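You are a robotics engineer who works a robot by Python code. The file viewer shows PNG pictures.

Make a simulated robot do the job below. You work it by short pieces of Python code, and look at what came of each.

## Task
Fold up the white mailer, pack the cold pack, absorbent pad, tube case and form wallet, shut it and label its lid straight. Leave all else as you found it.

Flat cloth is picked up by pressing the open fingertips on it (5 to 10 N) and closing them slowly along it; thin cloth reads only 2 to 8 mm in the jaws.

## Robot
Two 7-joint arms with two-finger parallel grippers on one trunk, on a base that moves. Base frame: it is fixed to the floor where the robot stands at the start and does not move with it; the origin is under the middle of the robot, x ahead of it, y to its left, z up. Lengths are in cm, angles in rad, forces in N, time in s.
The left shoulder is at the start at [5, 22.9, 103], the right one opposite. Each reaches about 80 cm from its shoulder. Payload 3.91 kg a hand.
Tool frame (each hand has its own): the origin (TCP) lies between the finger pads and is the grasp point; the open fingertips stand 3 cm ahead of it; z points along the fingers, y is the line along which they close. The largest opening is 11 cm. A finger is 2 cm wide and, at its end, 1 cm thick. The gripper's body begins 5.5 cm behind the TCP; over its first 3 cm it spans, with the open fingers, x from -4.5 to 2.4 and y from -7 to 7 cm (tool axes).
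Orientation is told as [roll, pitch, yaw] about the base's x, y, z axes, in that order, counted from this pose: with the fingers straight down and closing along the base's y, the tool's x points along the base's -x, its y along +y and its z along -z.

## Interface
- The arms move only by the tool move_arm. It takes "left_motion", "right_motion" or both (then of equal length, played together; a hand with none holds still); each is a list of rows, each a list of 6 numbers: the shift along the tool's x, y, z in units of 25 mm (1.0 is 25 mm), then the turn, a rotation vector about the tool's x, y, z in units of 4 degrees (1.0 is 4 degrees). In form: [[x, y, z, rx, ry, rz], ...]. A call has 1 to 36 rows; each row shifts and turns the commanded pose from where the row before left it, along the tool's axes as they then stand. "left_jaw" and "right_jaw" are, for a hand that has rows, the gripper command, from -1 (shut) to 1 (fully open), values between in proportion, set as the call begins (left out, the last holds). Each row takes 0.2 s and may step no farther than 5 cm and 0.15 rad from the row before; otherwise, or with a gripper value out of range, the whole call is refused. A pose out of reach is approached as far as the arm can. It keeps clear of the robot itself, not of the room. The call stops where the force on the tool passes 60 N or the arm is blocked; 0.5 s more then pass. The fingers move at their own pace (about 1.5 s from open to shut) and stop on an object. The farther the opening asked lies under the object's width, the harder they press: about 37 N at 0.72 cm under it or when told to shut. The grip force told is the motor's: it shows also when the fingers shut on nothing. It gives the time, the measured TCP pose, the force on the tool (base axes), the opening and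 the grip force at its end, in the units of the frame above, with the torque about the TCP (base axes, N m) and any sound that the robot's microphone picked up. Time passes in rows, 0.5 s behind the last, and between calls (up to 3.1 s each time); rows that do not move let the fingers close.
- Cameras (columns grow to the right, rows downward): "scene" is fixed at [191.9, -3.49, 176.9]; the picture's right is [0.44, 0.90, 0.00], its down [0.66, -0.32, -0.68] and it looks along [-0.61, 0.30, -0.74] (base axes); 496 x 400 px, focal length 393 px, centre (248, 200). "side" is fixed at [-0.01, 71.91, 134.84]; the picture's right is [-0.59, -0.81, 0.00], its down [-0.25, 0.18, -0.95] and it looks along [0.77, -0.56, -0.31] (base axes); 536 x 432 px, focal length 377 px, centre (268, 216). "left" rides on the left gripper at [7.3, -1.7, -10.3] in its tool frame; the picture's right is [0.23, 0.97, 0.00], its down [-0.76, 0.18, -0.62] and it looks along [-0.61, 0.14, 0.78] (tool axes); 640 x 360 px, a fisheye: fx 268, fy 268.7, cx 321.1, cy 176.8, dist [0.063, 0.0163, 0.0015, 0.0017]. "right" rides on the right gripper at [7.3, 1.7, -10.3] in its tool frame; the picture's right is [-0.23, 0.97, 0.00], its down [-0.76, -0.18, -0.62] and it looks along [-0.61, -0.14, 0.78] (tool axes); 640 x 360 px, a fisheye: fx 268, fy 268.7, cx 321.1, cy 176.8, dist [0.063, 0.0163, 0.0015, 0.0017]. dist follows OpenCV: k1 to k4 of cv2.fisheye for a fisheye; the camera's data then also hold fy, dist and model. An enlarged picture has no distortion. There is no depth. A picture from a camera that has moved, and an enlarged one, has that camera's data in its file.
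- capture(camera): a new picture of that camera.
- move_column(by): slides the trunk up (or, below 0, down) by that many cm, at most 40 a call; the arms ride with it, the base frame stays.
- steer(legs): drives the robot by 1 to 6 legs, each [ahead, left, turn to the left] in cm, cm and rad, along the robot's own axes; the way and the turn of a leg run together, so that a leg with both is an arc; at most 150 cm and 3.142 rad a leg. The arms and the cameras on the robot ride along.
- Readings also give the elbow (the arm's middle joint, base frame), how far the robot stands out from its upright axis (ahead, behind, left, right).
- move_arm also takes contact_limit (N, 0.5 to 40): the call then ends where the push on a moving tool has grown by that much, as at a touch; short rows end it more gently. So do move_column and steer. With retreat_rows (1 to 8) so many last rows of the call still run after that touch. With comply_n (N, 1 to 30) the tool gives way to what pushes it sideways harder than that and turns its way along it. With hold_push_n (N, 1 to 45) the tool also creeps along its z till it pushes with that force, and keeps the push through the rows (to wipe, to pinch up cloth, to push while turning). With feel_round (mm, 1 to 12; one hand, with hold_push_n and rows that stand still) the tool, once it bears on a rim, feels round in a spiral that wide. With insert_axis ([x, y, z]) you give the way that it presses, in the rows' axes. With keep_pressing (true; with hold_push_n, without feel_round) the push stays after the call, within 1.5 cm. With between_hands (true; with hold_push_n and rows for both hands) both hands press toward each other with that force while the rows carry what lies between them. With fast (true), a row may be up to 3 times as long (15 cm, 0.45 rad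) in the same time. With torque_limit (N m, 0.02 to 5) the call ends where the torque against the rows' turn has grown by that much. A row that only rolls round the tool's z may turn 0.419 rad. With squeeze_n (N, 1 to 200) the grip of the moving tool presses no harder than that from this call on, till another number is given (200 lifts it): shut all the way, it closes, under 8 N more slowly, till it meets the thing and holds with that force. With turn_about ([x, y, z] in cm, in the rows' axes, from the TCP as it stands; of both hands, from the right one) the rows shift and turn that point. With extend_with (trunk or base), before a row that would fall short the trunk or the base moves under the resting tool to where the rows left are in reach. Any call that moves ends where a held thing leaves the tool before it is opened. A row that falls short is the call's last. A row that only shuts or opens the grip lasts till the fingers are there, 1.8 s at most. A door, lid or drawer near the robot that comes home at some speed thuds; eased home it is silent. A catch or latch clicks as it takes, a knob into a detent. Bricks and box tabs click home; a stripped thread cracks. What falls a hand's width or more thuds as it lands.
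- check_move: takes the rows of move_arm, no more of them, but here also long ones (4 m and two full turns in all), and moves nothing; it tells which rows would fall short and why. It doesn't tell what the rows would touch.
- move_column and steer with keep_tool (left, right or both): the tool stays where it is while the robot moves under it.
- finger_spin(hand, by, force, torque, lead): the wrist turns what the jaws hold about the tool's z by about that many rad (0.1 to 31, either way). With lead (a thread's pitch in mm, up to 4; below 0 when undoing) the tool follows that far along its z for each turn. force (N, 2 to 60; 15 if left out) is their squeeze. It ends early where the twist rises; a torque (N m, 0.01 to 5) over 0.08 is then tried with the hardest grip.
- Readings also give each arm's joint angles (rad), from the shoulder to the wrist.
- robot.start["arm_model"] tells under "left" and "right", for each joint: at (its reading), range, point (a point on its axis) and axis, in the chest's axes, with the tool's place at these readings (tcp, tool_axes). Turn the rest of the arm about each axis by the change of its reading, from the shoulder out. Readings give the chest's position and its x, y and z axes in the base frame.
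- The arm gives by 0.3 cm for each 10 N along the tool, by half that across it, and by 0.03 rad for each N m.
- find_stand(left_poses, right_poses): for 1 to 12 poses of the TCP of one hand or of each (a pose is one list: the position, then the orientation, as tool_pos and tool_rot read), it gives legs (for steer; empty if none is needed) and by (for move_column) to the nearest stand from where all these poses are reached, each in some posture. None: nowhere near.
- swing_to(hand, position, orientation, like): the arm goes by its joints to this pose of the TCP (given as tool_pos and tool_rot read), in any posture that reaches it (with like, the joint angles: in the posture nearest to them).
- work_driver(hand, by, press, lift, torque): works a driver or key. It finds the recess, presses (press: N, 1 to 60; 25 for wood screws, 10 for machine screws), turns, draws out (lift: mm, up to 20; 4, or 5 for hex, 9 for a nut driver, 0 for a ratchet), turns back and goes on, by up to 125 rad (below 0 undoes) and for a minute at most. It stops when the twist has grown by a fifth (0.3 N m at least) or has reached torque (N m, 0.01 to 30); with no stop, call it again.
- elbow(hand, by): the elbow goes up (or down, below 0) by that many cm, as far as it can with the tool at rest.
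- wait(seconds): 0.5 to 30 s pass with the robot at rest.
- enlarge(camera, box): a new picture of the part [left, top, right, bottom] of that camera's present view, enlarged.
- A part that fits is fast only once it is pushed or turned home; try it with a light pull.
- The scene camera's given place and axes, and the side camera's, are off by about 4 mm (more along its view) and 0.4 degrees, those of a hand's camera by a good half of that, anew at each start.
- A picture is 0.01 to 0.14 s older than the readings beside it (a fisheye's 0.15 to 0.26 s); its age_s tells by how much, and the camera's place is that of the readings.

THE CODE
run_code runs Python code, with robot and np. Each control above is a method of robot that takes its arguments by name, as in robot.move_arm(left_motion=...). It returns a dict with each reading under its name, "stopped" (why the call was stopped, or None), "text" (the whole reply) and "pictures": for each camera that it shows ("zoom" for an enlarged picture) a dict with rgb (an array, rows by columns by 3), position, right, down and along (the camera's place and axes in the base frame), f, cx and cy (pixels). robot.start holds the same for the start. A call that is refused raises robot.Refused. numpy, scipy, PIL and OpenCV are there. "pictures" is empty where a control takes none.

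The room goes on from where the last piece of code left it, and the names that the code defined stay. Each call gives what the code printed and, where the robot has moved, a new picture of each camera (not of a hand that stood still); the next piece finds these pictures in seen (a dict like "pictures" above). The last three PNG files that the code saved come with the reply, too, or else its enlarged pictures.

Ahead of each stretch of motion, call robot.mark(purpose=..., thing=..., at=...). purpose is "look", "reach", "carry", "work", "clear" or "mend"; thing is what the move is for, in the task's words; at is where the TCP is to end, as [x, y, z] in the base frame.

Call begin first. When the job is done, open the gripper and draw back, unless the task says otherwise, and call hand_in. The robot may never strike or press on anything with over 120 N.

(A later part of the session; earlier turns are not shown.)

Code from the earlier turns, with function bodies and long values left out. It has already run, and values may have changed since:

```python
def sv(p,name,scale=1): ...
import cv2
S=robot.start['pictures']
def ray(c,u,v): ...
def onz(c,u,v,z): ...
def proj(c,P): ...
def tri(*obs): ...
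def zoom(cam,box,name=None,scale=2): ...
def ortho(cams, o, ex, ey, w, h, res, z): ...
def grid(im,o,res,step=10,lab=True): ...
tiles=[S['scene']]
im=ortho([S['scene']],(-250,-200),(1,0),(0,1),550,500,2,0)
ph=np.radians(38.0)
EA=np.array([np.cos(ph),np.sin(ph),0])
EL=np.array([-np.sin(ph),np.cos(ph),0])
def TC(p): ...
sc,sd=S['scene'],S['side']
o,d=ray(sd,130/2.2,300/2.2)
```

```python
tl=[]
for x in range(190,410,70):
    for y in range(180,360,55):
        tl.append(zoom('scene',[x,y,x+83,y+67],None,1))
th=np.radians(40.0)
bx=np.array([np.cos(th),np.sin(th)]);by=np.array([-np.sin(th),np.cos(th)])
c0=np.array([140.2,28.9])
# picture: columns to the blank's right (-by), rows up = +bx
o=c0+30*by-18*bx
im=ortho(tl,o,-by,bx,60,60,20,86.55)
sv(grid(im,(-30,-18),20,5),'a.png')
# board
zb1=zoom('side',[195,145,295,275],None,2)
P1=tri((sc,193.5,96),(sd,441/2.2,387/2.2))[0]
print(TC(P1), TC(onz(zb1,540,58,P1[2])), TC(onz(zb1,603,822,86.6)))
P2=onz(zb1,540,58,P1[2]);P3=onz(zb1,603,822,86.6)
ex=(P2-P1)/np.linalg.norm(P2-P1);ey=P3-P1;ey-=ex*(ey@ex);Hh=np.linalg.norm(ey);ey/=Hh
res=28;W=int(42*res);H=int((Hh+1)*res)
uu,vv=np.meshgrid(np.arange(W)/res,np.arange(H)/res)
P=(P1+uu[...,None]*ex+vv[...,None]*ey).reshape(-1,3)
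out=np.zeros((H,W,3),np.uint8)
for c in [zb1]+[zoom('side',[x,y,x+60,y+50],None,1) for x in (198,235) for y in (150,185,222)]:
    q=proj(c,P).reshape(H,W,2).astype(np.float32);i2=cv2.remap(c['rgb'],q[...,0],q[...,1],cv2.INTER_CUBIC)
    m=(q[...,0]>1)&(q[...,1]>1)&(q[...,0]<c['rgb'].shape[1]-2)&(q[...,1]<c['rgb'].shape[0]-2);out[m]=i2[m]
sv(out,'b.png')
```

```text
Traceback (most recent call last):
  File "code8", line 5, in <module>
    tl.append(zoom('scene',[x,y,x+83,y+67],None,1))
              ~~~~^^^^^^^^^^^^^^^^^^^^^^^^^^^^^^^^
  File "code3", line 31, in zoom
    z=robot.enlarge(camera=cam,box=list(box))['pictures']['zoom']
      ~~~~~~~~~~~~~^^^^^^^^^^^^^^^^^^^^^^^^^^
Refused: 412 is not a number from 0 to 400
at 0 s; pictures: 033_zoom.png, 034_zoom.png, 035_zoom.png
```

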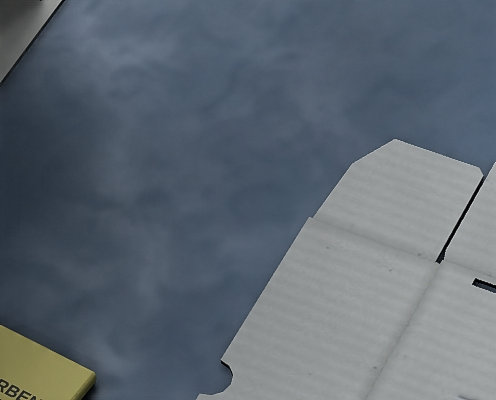

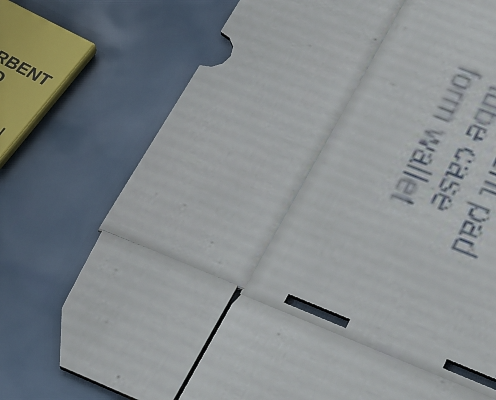

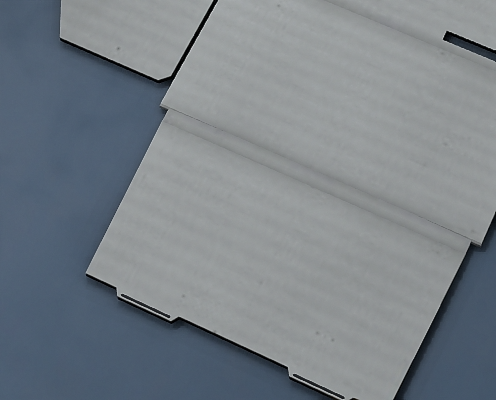

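```python
tl=[]
for x in range(190,410,70):
    for y in range(180,330,50):
        tl.append(zoom('scene',[x,y,x+83,y+67],None,1))
th=np.radians(40.0)
bx=np.array([np.cos(th),np.sin(th)]);by=np.array([-np.sin(th),np.cos(th)])
c0=np.array([140.2,28.9])
o=c0+30*by-18*bx
im=ortho(tl,o,-by,bx,60,60,20,86.55)
IMB=im
sv(grid(im,(-30,-18),20,5),'a.png')
zb1=zoom('side',[195,145,295,275],None,2)
P1=tri((sc,193.5,96),(sd,441/2.2,387/2.2))[0]
print(TC(P1), TC(onz(zb1,540,58,P1[2])), TC(onz(zb1,603,822,86.6)))
P2=onz(zb1,540,58,P1[2]);P3=onz(zb1,603,822,86.6)
ex=(P2-P1)/np.linalg.norm(P2-P1);ey=P3-P1;ey-=ex*(ey@ex);Hh=np.linalg.norm(ey);ey/=Hh
res=28;W=int(42*res);H=int((Hh+1)*res)
uu,vv=np.meshgrid(np.arange(W)/res,np.arange(H)/res)
P=(P1+uu[...,None]*ex+vv[...,None]*ey).reshape(-1,3)
out=np.zeros((H,W,3),np.uint8)
for c in [zb1]+[zoom('side',[x,y,x+60,y+50],None,1) for x in (198,235) for y in (150,185,222)]:
    q=proj(c,P).reshape(H,W,2).astype(np.float32);i2=cv2.remap(c['rgb'],q[...,0],q[...,1],cv2.INTER_CUBIC)
    m=(q[...,0]>1)&(q[...,1]>1)&(q[...,0]<c['rgb'].shape[1]-2)&(q[...,1]<c['rgb'].shape[0]-2);out[m]=i2[m]
sv(out,'b.png')
```

```text
[ 90.37 -37.6  112.85] [ 91.3  -79.64 112.85] [ 74.53 -37.55  86.6 ]
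at 0 s; pictures: a.png, b.png
```

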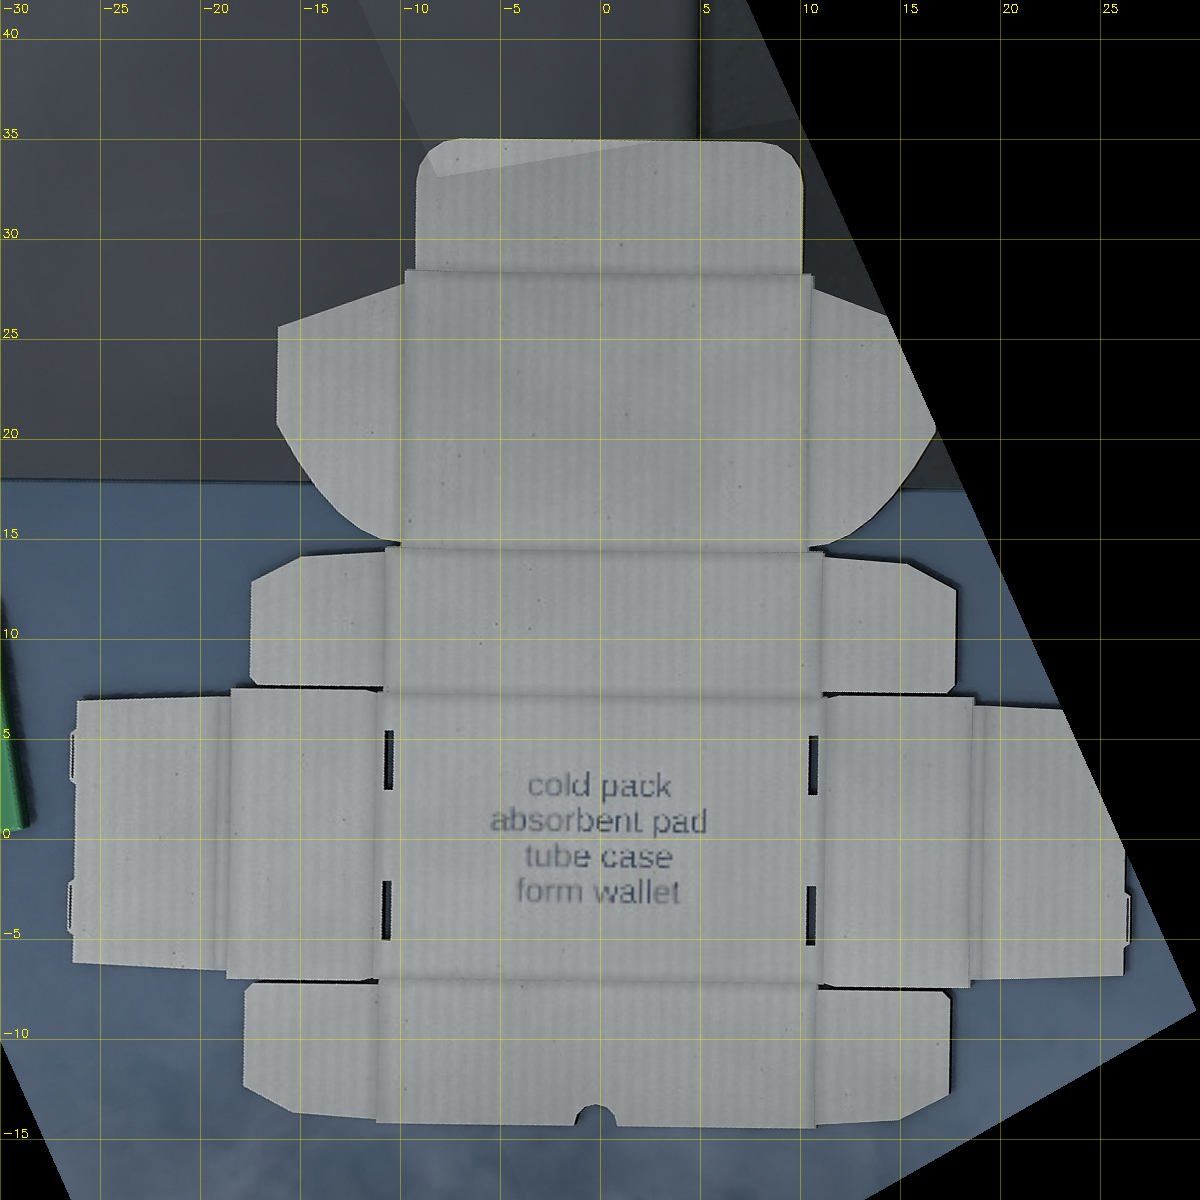

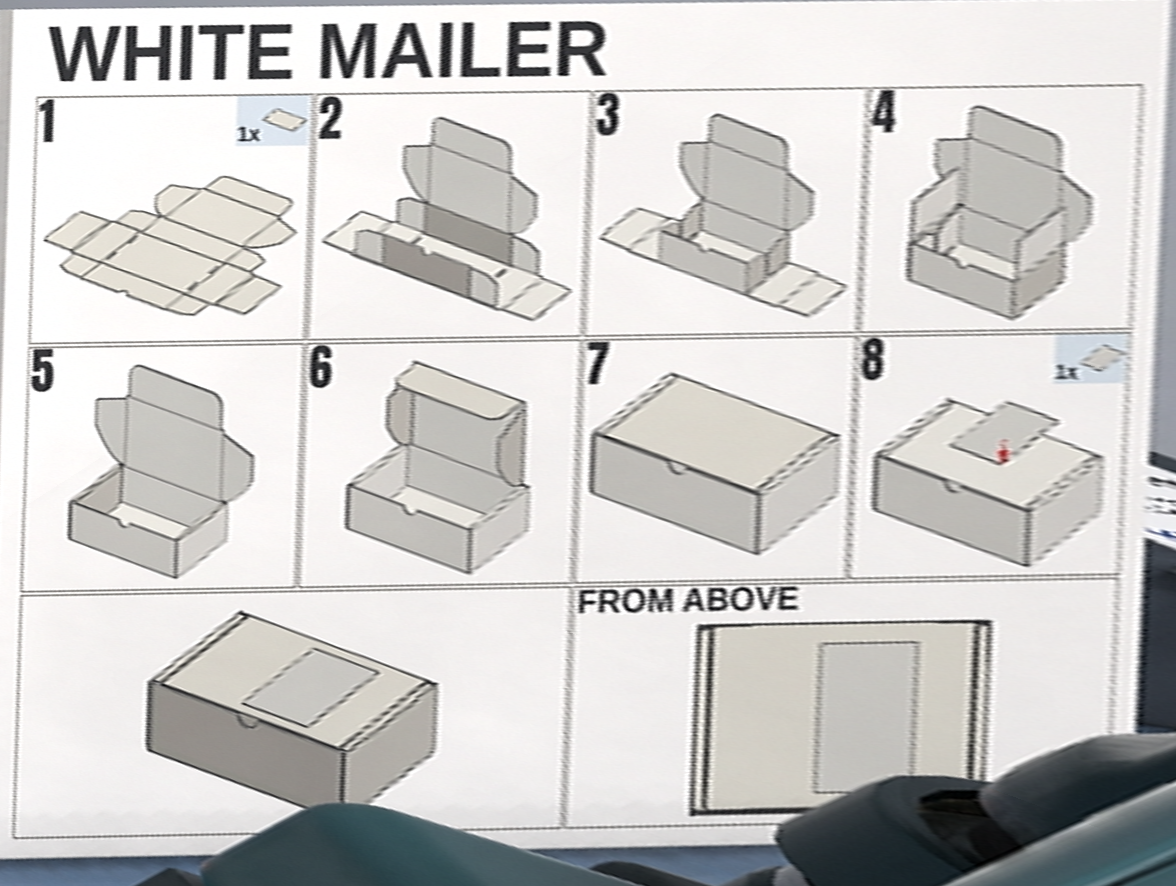

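```python
zr=zoom('scene',[10,30,170,200],'a.png')
ea2=EA[:2];el2=EL[:2]
def BT(A,L,z=0): return A*EA+L*EL+np.array([0,0,z])
# map in table axes: columns = -L, rows up = +A
o=(BT(60,-10))[:2]
im=ortho(tiles,o,-el2,ea2,100,95,12,86.6)
sv(grid(im,(10,60),12,5),'b.png')
```

```text
at 0 s; pictures: a.png, b.png
```

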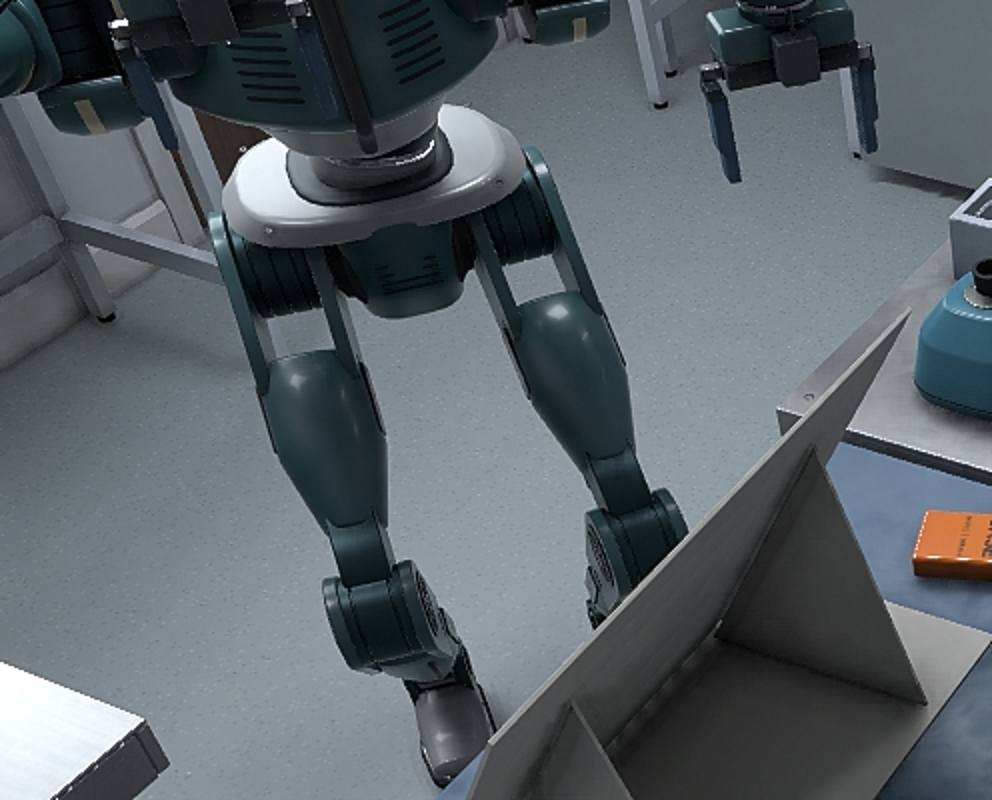

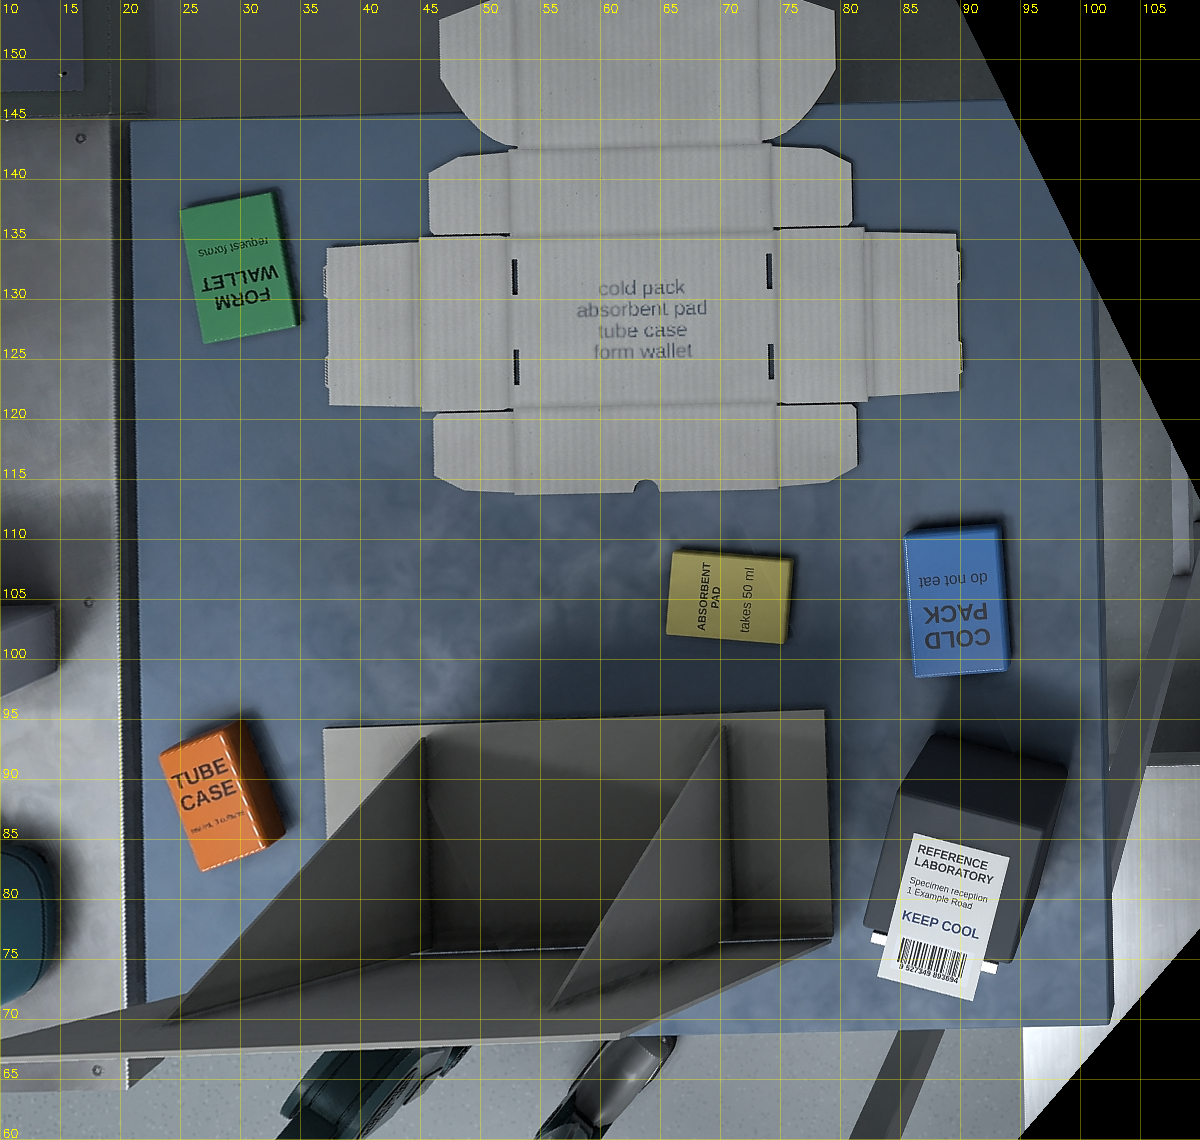

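```python
from scipy.optimize import least_squares
from scipy.spatial.transform import Rotation as Rot, Slerp
def symfit(c,qr,ql):
    f=lambda p:np.r_[proj(c,[p[0],-p[1],p[2]])[0]-qr,proj(c,[p[0],p[1],p[2]])[0]-ql]
    s=least_squares(f,[0,15,70]);return s.x,np.abs(s.fun).max()
print('screws',symfit(zr,(269,231),(498,181)))
print('hip outer top',symfit(zr,(214,213),(532,148)))
print('thigh top',symfit(zr,(305,355),(553,298)))
print('knee',symfit(zr,(362,583),(628,510)))
def ony(c,u,v,y=0):
    o,d=ray(c,u,v);return o+d*(y-o[1])/d[1]
print('plate front',ony(zr,402,228),'crotch',ony(zr,418,316),'chest low',ony(zr,367,148),'chest',ony(zr,340,20))
print('toe',onz(zr,445,783,0))
ph=np.radians(39.1)
EA=np.array([np.cos(ph),np.sin(ph),0]);EL=np.array([-np.sin(ph),np.cos(ph),0])
RT=np.stack([EA,EL,[0,0,1]],1)  # table->base
print('table corners',[TC(onz(sc,*q,86.2)) for q in [(3.5,291),(369.5,180),(176,124)]])
print('incub',TC([82.91,-26.64,90.38]),'board',TC(P1),TC(P2),TC(P3),'blank',TC([140.2,28.9,86.5]))
print('bench corner',TC(onz(zr,778,410,88)),TC(onz(zr,778,410,90)))
zs=zoom('side',[200,290,320,400],'a.png')
zs2=zoom('side',[340,90,536,260],'b.png')
```

```text
screws (array([20.66, 10.26, 88.99]), np.float64(0.30682416644583554))
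hip outer top (array([21.41, 13.98, 91.94]), np.float64(1.9209367263175636))
thigh top (array([39.73, 10.49, 87.33]), np.float64(1.4156030598010716))
knee (array([ 3.06, 15.68, 35.85]), np.float64(0.6127294040576317))
plate front [ 50.44   0.   102.24] crotch [-5.04  0.   62.53] chest low [24.14  0.   96.28] chest [ 68.36  -0.   125.73]
toe [  0.89 -15.91   0.  ]
table corners [array([  67.61, -103.57,   86.2 ]), array([143.98, -22.89,  86.2 ]), array([ 69.88, -23.65,  86.2 ])]
incub [ 47.54 -72.96  90.38] board [ 89.64 -39.33 112.85] [ 89.75 -81.38 112.85] [ 73.8  -38.98  86.6 ] blank [127.03 -65.99  86.5 ]
bench corner [ 65.32 -23.6   88.  ] [ 67.15 -25.85  90.  ]
at 0 s; pictures: a.png, b.png
```

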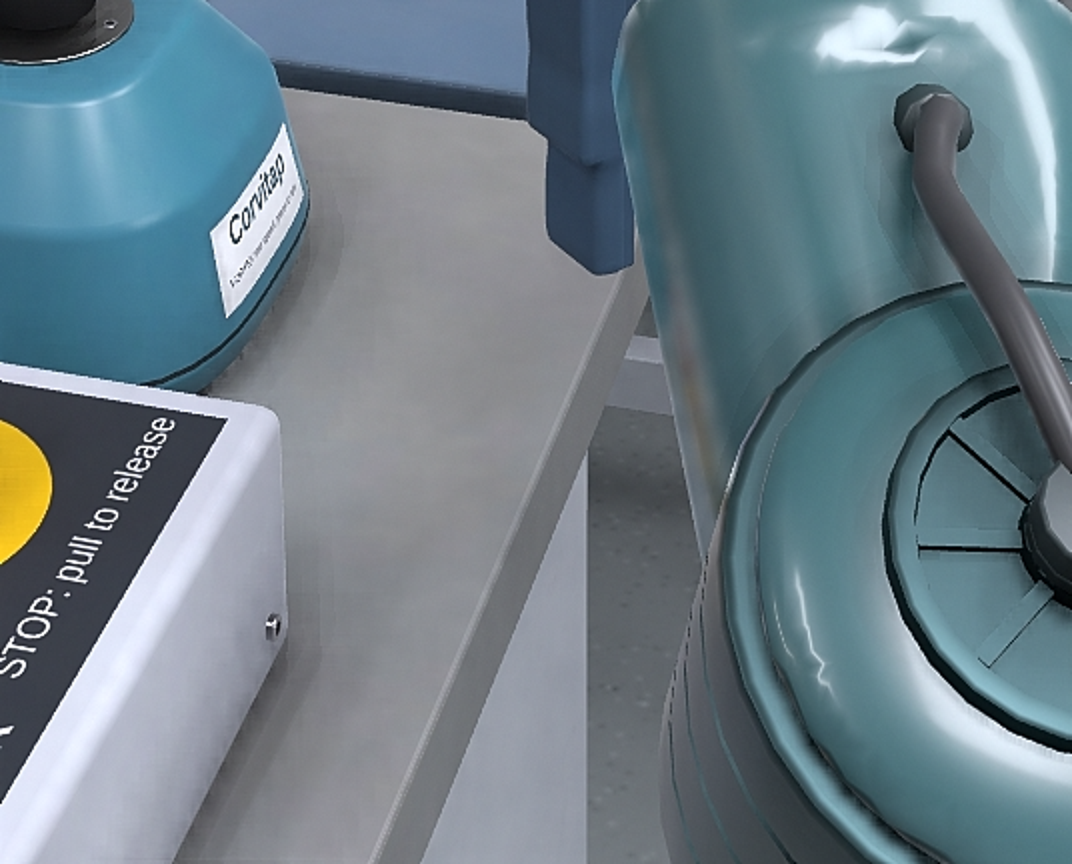

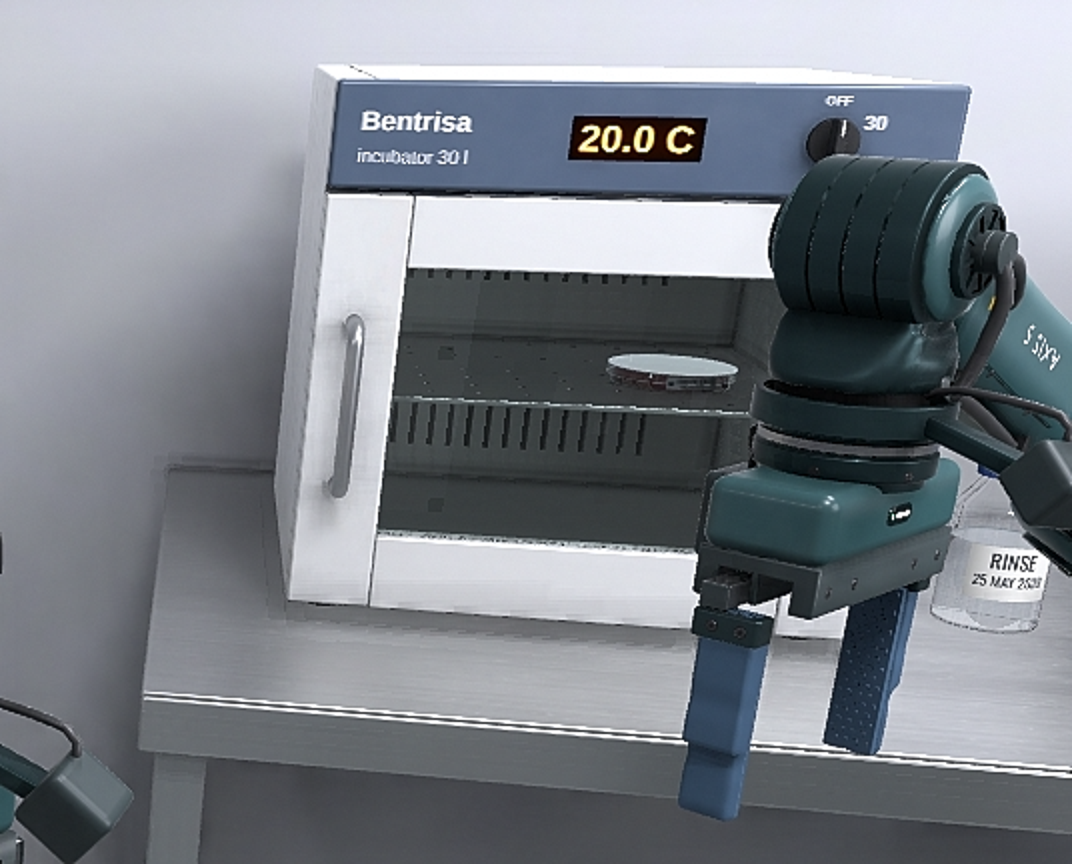

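```python
def onx(c,u,v,x=0):
    o,d=ray(c,u,v);return o+d*(x-o[0])/d[0]
pc=onx(zr,370,165);print('waist',pc)
for nm,q in dict(front=(402,222),back=(350,112),r=(222,195),l=(522,155)).items(): print(nm,onz(zr,*q,pc[2]-1))
print('hip',onx(zr,212,240),onx(zr,556,185),'thigh',onx(zr,262,400),onx(zr,625,345),'knee',onx(zr,325,600),onx(zr,688,525))
print('incubator',TC(onz(zs2,290,600,90.4)),TC(onz(zs2,840,638,90.4)))
zf=zoom('side',[440,165,520,260],'a.png')
zf2=zoom('scene',[135,10,205,80],'b.png')
print(proj(zf,[[34.13,-8.64,107.29],[34.13,-8.64+5.5,104.29],[34.13,-8.64-5.5,104.29]]))
print(proj(zf2,[[45.38,32.62,100.41],[45.38,32.62+5.5,97.41],[45.38,32.62-5.5,97.41]]))
```

```text
waist [ 0.    0.25 82.91]
front [10.78  1.16 81.91]
back [-14.5    0.34  81.91]
r [ -2.39 -14.07  81.91]
l [ 2.71 14.72 81.91]
hip [  0.   -16.43  78.78] [-0.   17.56 76.52] thigh [  0.   -18.06  60.14] [ 0.   20.49 55.84] knee [  0.   -20.4   32.72] [ 0.   22.64 28.76]
incubator [ 37.34 -97.91  90.4 ] [ -2.36 -98.04  90.4 ]
[[547.23 586.58]
 [405.41 760.15]
 [636.29 655.81]]
[[476.05 544.81]
 [636.67 591.2 ]
 [337.72 659.76]]
at 0 s; pictures: a.png, b.png
```

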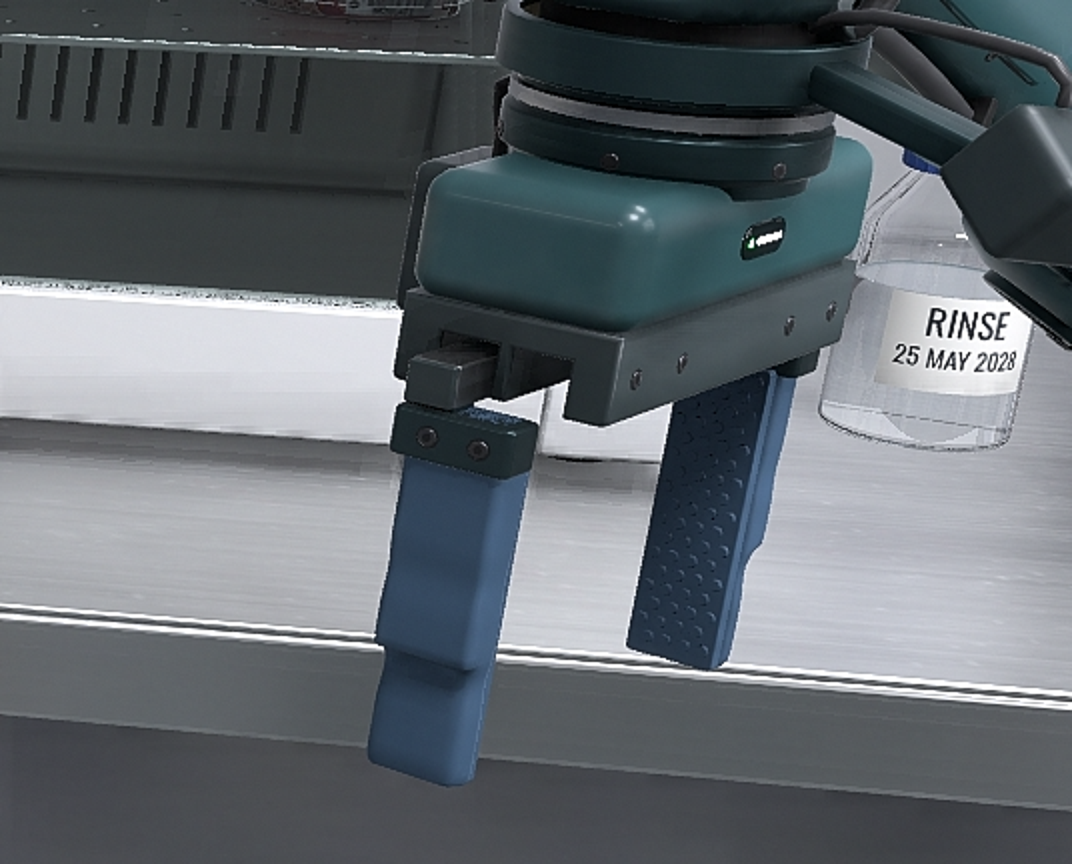

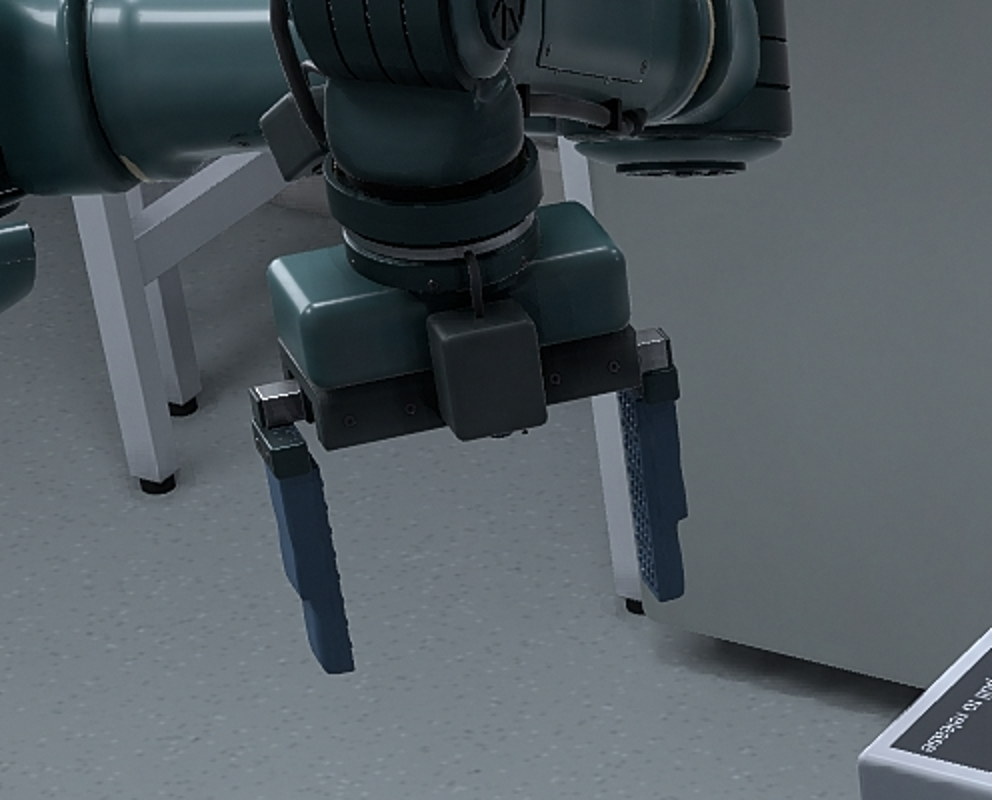

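```python
R0=np.diag([-1.,1,-1])
def Rz(a): return Rot.from_euler('z',a,degrees=True).as_matrix()
def Ry(a): return Rot.from_euler('y',a,degrees=True).as_matrix()
def Rx(a): return Rot.from_euler('x',a,degrees=True).as_matrix()
def O(yaw=0,tilt=0,roll=0):
    "table-frame tool orientation: tilt>0 fingers lean away from the camera side; roll>0 fingers lean to the tool's +y"
    return Rz(yaw)@Ry(-tilt)@Rx(roll)@R0
ST={'r':robot.start}
def upd(r):
    ST['r']=r; return r
def pose(h,r=None):
    r=r or ST['r']
    p=np.array(r[h+'_tool_pos'],float);R=Rot.from_euler('xyz',r[h+'_tool_rot']).as_matrix()@R0
    return RT.T@p,RT.T@R
def ang(R):
    y,p,x=Rot.from_matrix(R@R0).as_euler('ZYX',degrees=True);return np.array([y,-p,x])
AM=robot.start['arm_model']
def fk(h,q):
    m=AM[h];R=np.eye(3);t=np.zeros(3);pts=[]
    for i in range(7):
        pt=np.array(m['point'][i]);pts.append(R@pt+t)
        Ri=Rot.from_rotvec(np.array(m['axis'][i])/np.linalg.norm(m['axis'][i])*(q[i]-m['at'][i])).as_matrix()
        t=R@(pt-Ri@pt)+t;R=R@Ri
    return R@np.array(m['tcp'])+t,R@np.array(m['tool_axes']).T,np.array(pts)
def chest(r=None):
    r=r or ST['r'];return RT.T@np.array(r['chest position']),RT.T@np.array(r['chest axes']).T
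def ik(h,p,R,q0,ch=None,elb=None,wq=0.02):
    cp,cR=ch or chest();pl=cR.T@(np.array(p)-cp);Rl=cR.T@R;rg=np.array(AM[h]['range']);q0=np.clip(q0,rg[:,0]+1e-3,rg[:,1]-1e-3)
    def f(q):
        a,b,pts=fk(h,q);e=[a-pl,20*Rot.from_matrix(b@Rl.T).as_rotvec(),wq*10*(q-q0)]
        if elb is not None: e.append(0.02*(cR@pts[3]+cp-elb))
        return np.concatenate(e)
    s=least_squares(f,q0,bounds=(rg[:,0],rg[:,1]));a,b,pts=fk(h,s.x)
    return s.x,np.linalg.norm(s.fun[:6]),pts@cR.T+cp
# board as a slab: top edge A=89.7,z=112.9 ; foot A=73.8,z=86.5 ; L -39.2..-81.4
def dboard(P):
    P=np.atleast_2d(P);a=np.array([73.8,86.5]);b=np.array([89.7,112.9]);d=b-a
    s=np.clip(((P[:,[0,2]]-a)@d)/(d@d),0,1);q=a+s[:,None]*d
    dl=np.maximum(0,np.maximum(P[:,1]+39.2,-81.4-P[:,1]))
    return np.sqrt(((P[:,[0,2]]-q)**2).sum(1)+dl**2)
def armclear(pts,p,R):
    s=np.linspace(0,1,16)[:,None]
    up=dboard(pts[1]+s*(pts[3]-pts[1])).min()-5.5; fo=dboard(pts[3]+s*(pts[5]-pts[3])).min()-4.8
    hd=dboard(pts[5]+s*(p-R[:,2]*8-pts[5])).min()-4.5; cam=dboard(p+R@np.array([8.3,0,-11.3])).min()-3.5
    return np.array([up,fo,hd,cam])
def show(r=None,hs=('left','right')):
    r=r or ST['r'];cp,cR=chest(r)
    print('t',r['time_s'],'stopped:',r['stopped'],'chest',cp,'hd %.1f'%np.degrees(np.arctan2(cR[1,0],cR[0,0])))
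    for h in hs:
        p,R=pose(h,r);q=np.array(r[h+'_joint angles']);pts=fk(h,q)[2]@cR.T+cp
        print(' ',h,'tcp',p,'tip',p+3*R[:,2],'ytr',ang(R),'F',RT.T@np.array(r[h+'_ft_force']),'M',RT.T@np.array(r[h+'_torque']),'w',r[h+'_grip_width'],r[h+'_grip_force'])
        print('     q',q,'elb',pts[3],'clr',armclear(pts,p,R))
    for l in r['text'].split('\n'):
        k=l.split(':')[0]
        if k not in r or k.startswith('sound'): print('  |',l)
show()
def TT(c):
    "camera expressed in the table frame"
    c=dict(c)
    for k in ('position','right','down','along'): c[k]=RT.T@np.array(c[k],float)
    return c
def Z(cam,box,name=None,scale=2): return TT(zoom(cam,box,name,scale))
def mark(purpose,thing,at): robot.mark(purpose=purpose,thing=thing,at=[round(float(x),1) for x in RT@np.array(at,float)])
scT,sdT=TT(sc),TT(sd)
print('cabinet corner',onz(scT,277,103,88),onz(scT,391,130,88),'outlet',onz(scT,254,132,88),onz(scT,268,135,88),onz(scT,279,119,88))
```

```text
t 0.0 stopped: None chest [ -0.03   0.05 103.12] hd -39.1
  left tcp [ 55.79  -3.31 100.41] tip [55.79 -3.3  97.41] ytr [-39.04   0.06   0.06] F [-0.13 -0.16  2.  ] M [0.04 0.   0.  ] w 11.03 0.0
     q [ 1.73  1.   -1.26  1.64 -1.45  2.   -2.47] elb [ 48.08  22.75 106.64] clr [64.42 43.64 40.26 49.84]
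  right tcp [ 21.04 -28.23 107.29] tip [ 21.04 -28.23 104.29] ytr [-38.93  -0.06  -0.  ] F [ 0.01 -0.14  0.5 ] M [ 0.02 -0.    0.02] w 11.02 0.0
     q [ 1.89  0.47 -1.15  1.85 -1.1   2.01 -1.59] elb [  2.39 -47.39 112.79] clr [70.59 61.84 56.59 65.77]
cabinet corner [100.49   3.15  88.  ] [145.13   4.59  88.  ] outlet [ 99.89 -17.75  88.  ] [105.22 -17.21  88.  ] [105.2   -6.46  88.  ]
at 0 s; pictures: none, as the robot has not moved
```

```python
mark('reach','white mailer',[21,-28,131])
r=upd(robot.move_column(by=24)); show()
```

```text
t 3.5 stopped: None chest [ -0.01   0.02 126.65] hd -39.1
  left tcp [ 55.79  -3.34 124.36] tip [ 55.79  -3.34 121.36] ytr [-39.04   0.06   0.06] F [-0.09  0.2  -0.3 ] M [0.02 0.02 0.04] w 11.03 0.1
     q [ 1.74  1.   -1.26  1.63 -1.44  2.01 -2.47] elb [ 48.1   22.67 130.3 ] clr [70.78 53.13 48.55 58.42]
  right tcp [ 21.07 -28.16 131.23] tip [ 21.07 -28.15 128.23] ytr [-39.04  -0.06  -0.  ] F [ 0.25  0.31 -0.9 ] M [-0.02  0.03  0.01] w 11.02 0.1
     q [ 1.89  0.47 -1.14  1.84 -1.1   2.01 -1.59] elb [  2.4  -47.37 136.48] clr [81.45 73.97 68.7  77.74]
at 4 s; pictures: scene, right, left, side
```

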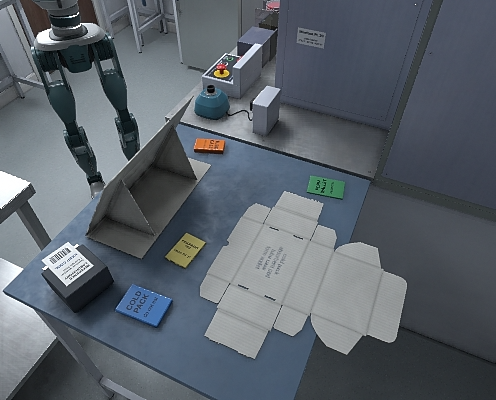

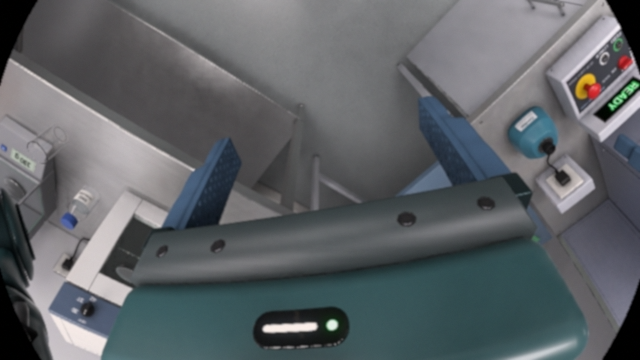

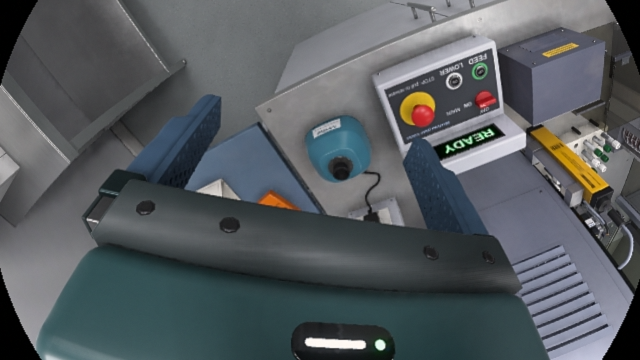

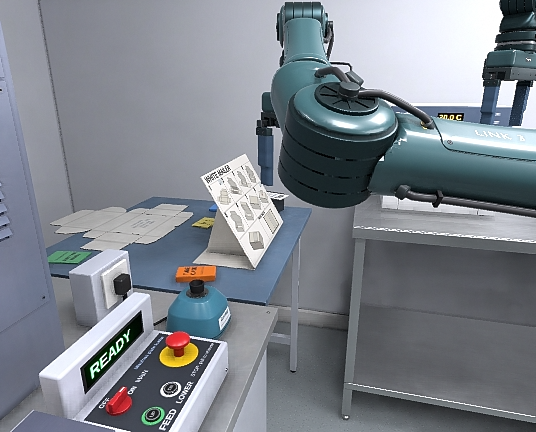

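```python
za=Z('side',[225,230,400,430],'a.png')
zb2=Z('side',[250,180,310,230],'b.png')
zc=Z('scene',[30,230,130,320],'c.png')
print(onz(sdT,265,305,86.2),onz(sdT,311,208,86.2),onz(sdT,277,308,88),onz(sdT,295,371,0),onz(sdT,346,418,0))
```

```text
[ 66.1  -21.33  86.2 ] [  67.15 -104.44   86.2 ] [ 62.33 -17.92  88.  ] [  71.79 -101.02    0.  ] [ 44.83 -77.78   0.  ]
at 4 s; pictures: a.png, b.png, c.png
```

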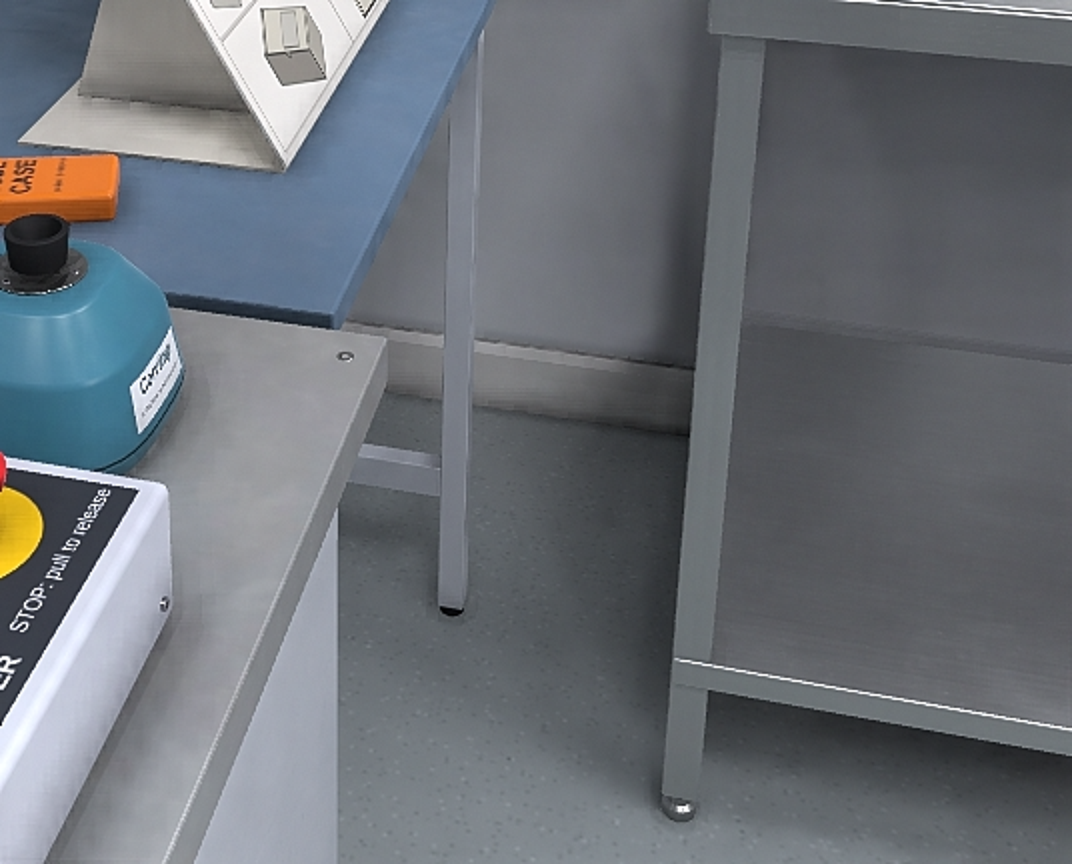

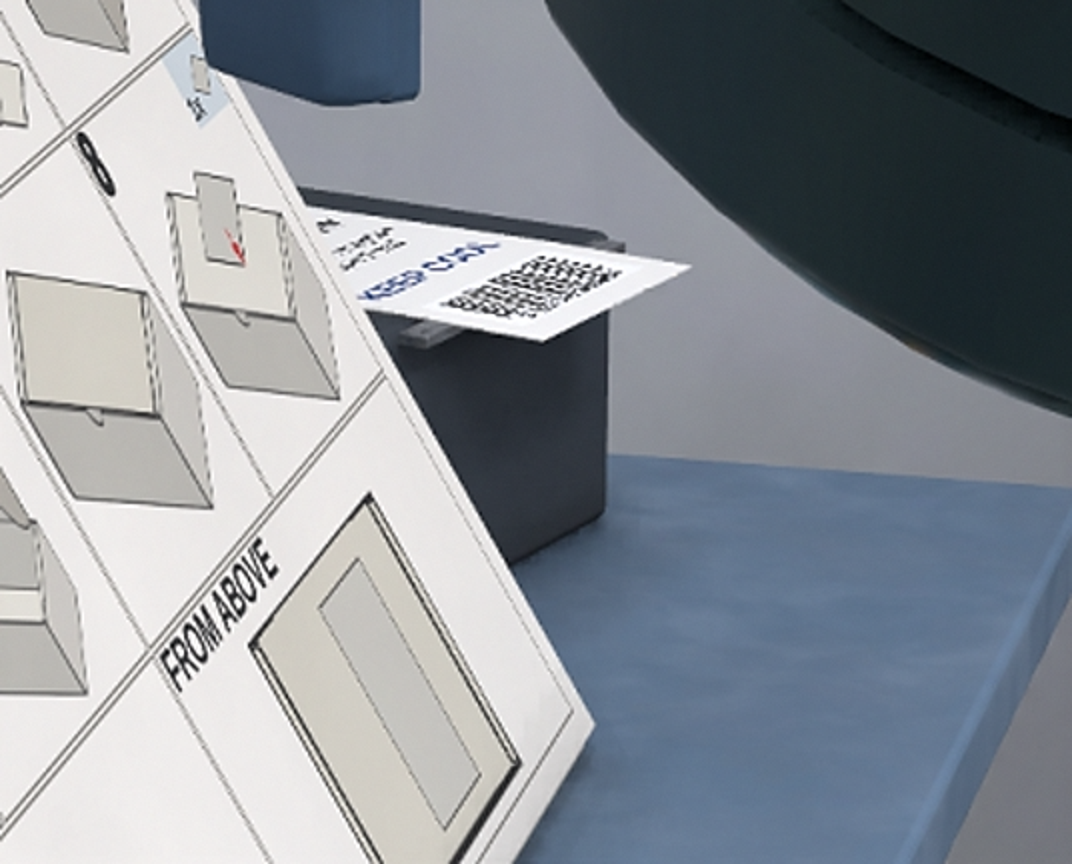

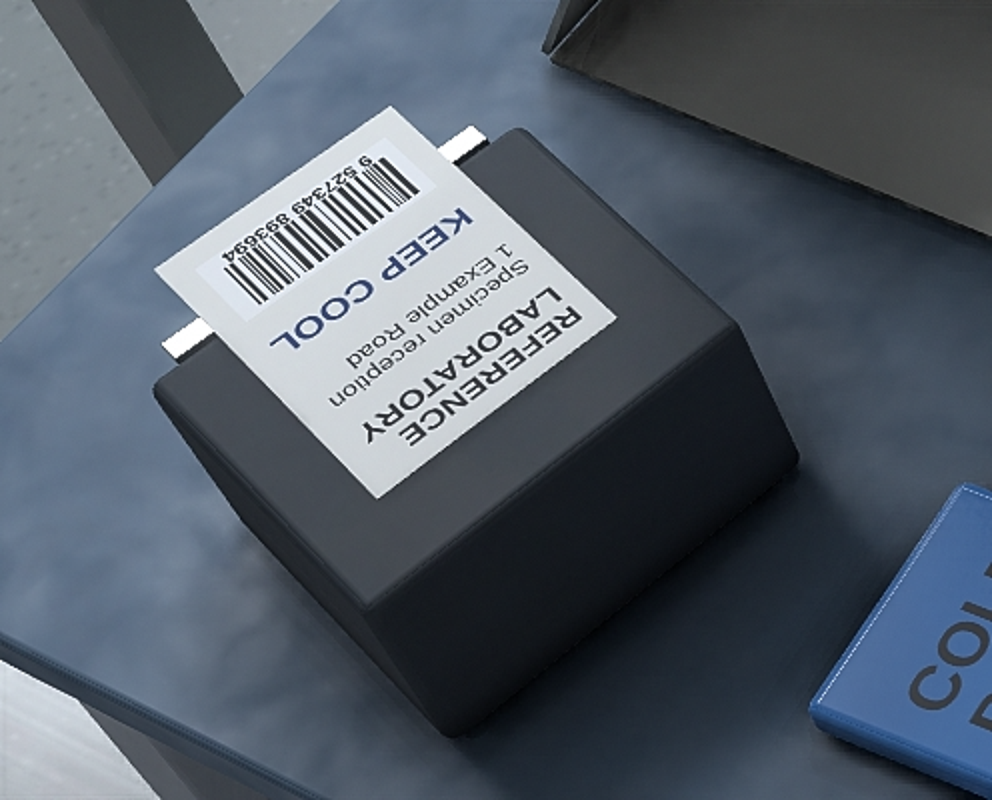

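```python
LAB={}
LAB['nl']=tri((zb2,542,340),(zc,391,106));LAB['nr']=tri((zb2,692,266),(zc,154,268))
print(LAB)
zl=LAB['nl'][0][2]
print('far',onz(zc,617,320,zl),onz(zc,378,498,zl))
print('bar',tri((zb2,415,340),(zc,474,126)),tri((zb2,626,242),(zc,162,345)))
print('top corners',[onz(zc,*q,zl-0.1) for q in [(520,126),(738,325),(368,607),(152,388)]])
zi=Z('scene',[105,225,215,335],'a.png')
zj=Z('scene',[180,120,250,175],'b.png')
zk=Z('scene',[295,160,360,215],'c.png')
```

```text
{'nl': (array([ 77.61, -87.6 ,  93.72]), [0.26, 0.26]), 'nr': (array([ 75.52, -94.87,  93.76]), [0.27, 0.27])}
far [ 88.9  -90.67  93.72] [ 86.8  -97.88  93.72]
bar (array([ 80.46, -87.12,  93.71]), [0.15, 0.15]) (array([ 77.59, -96.72,  93.74]), [0.3, 0.3])
top corners [array([ 81.79, -86.5 ,  93.62]), array([ 92.01, -89.33,  93.62]), array([  88.78, -100.48,   93.62]), array([ 78.64, -97.81,  93.62])]
at 4 s; pictures: a.png, b.png, c.png
```

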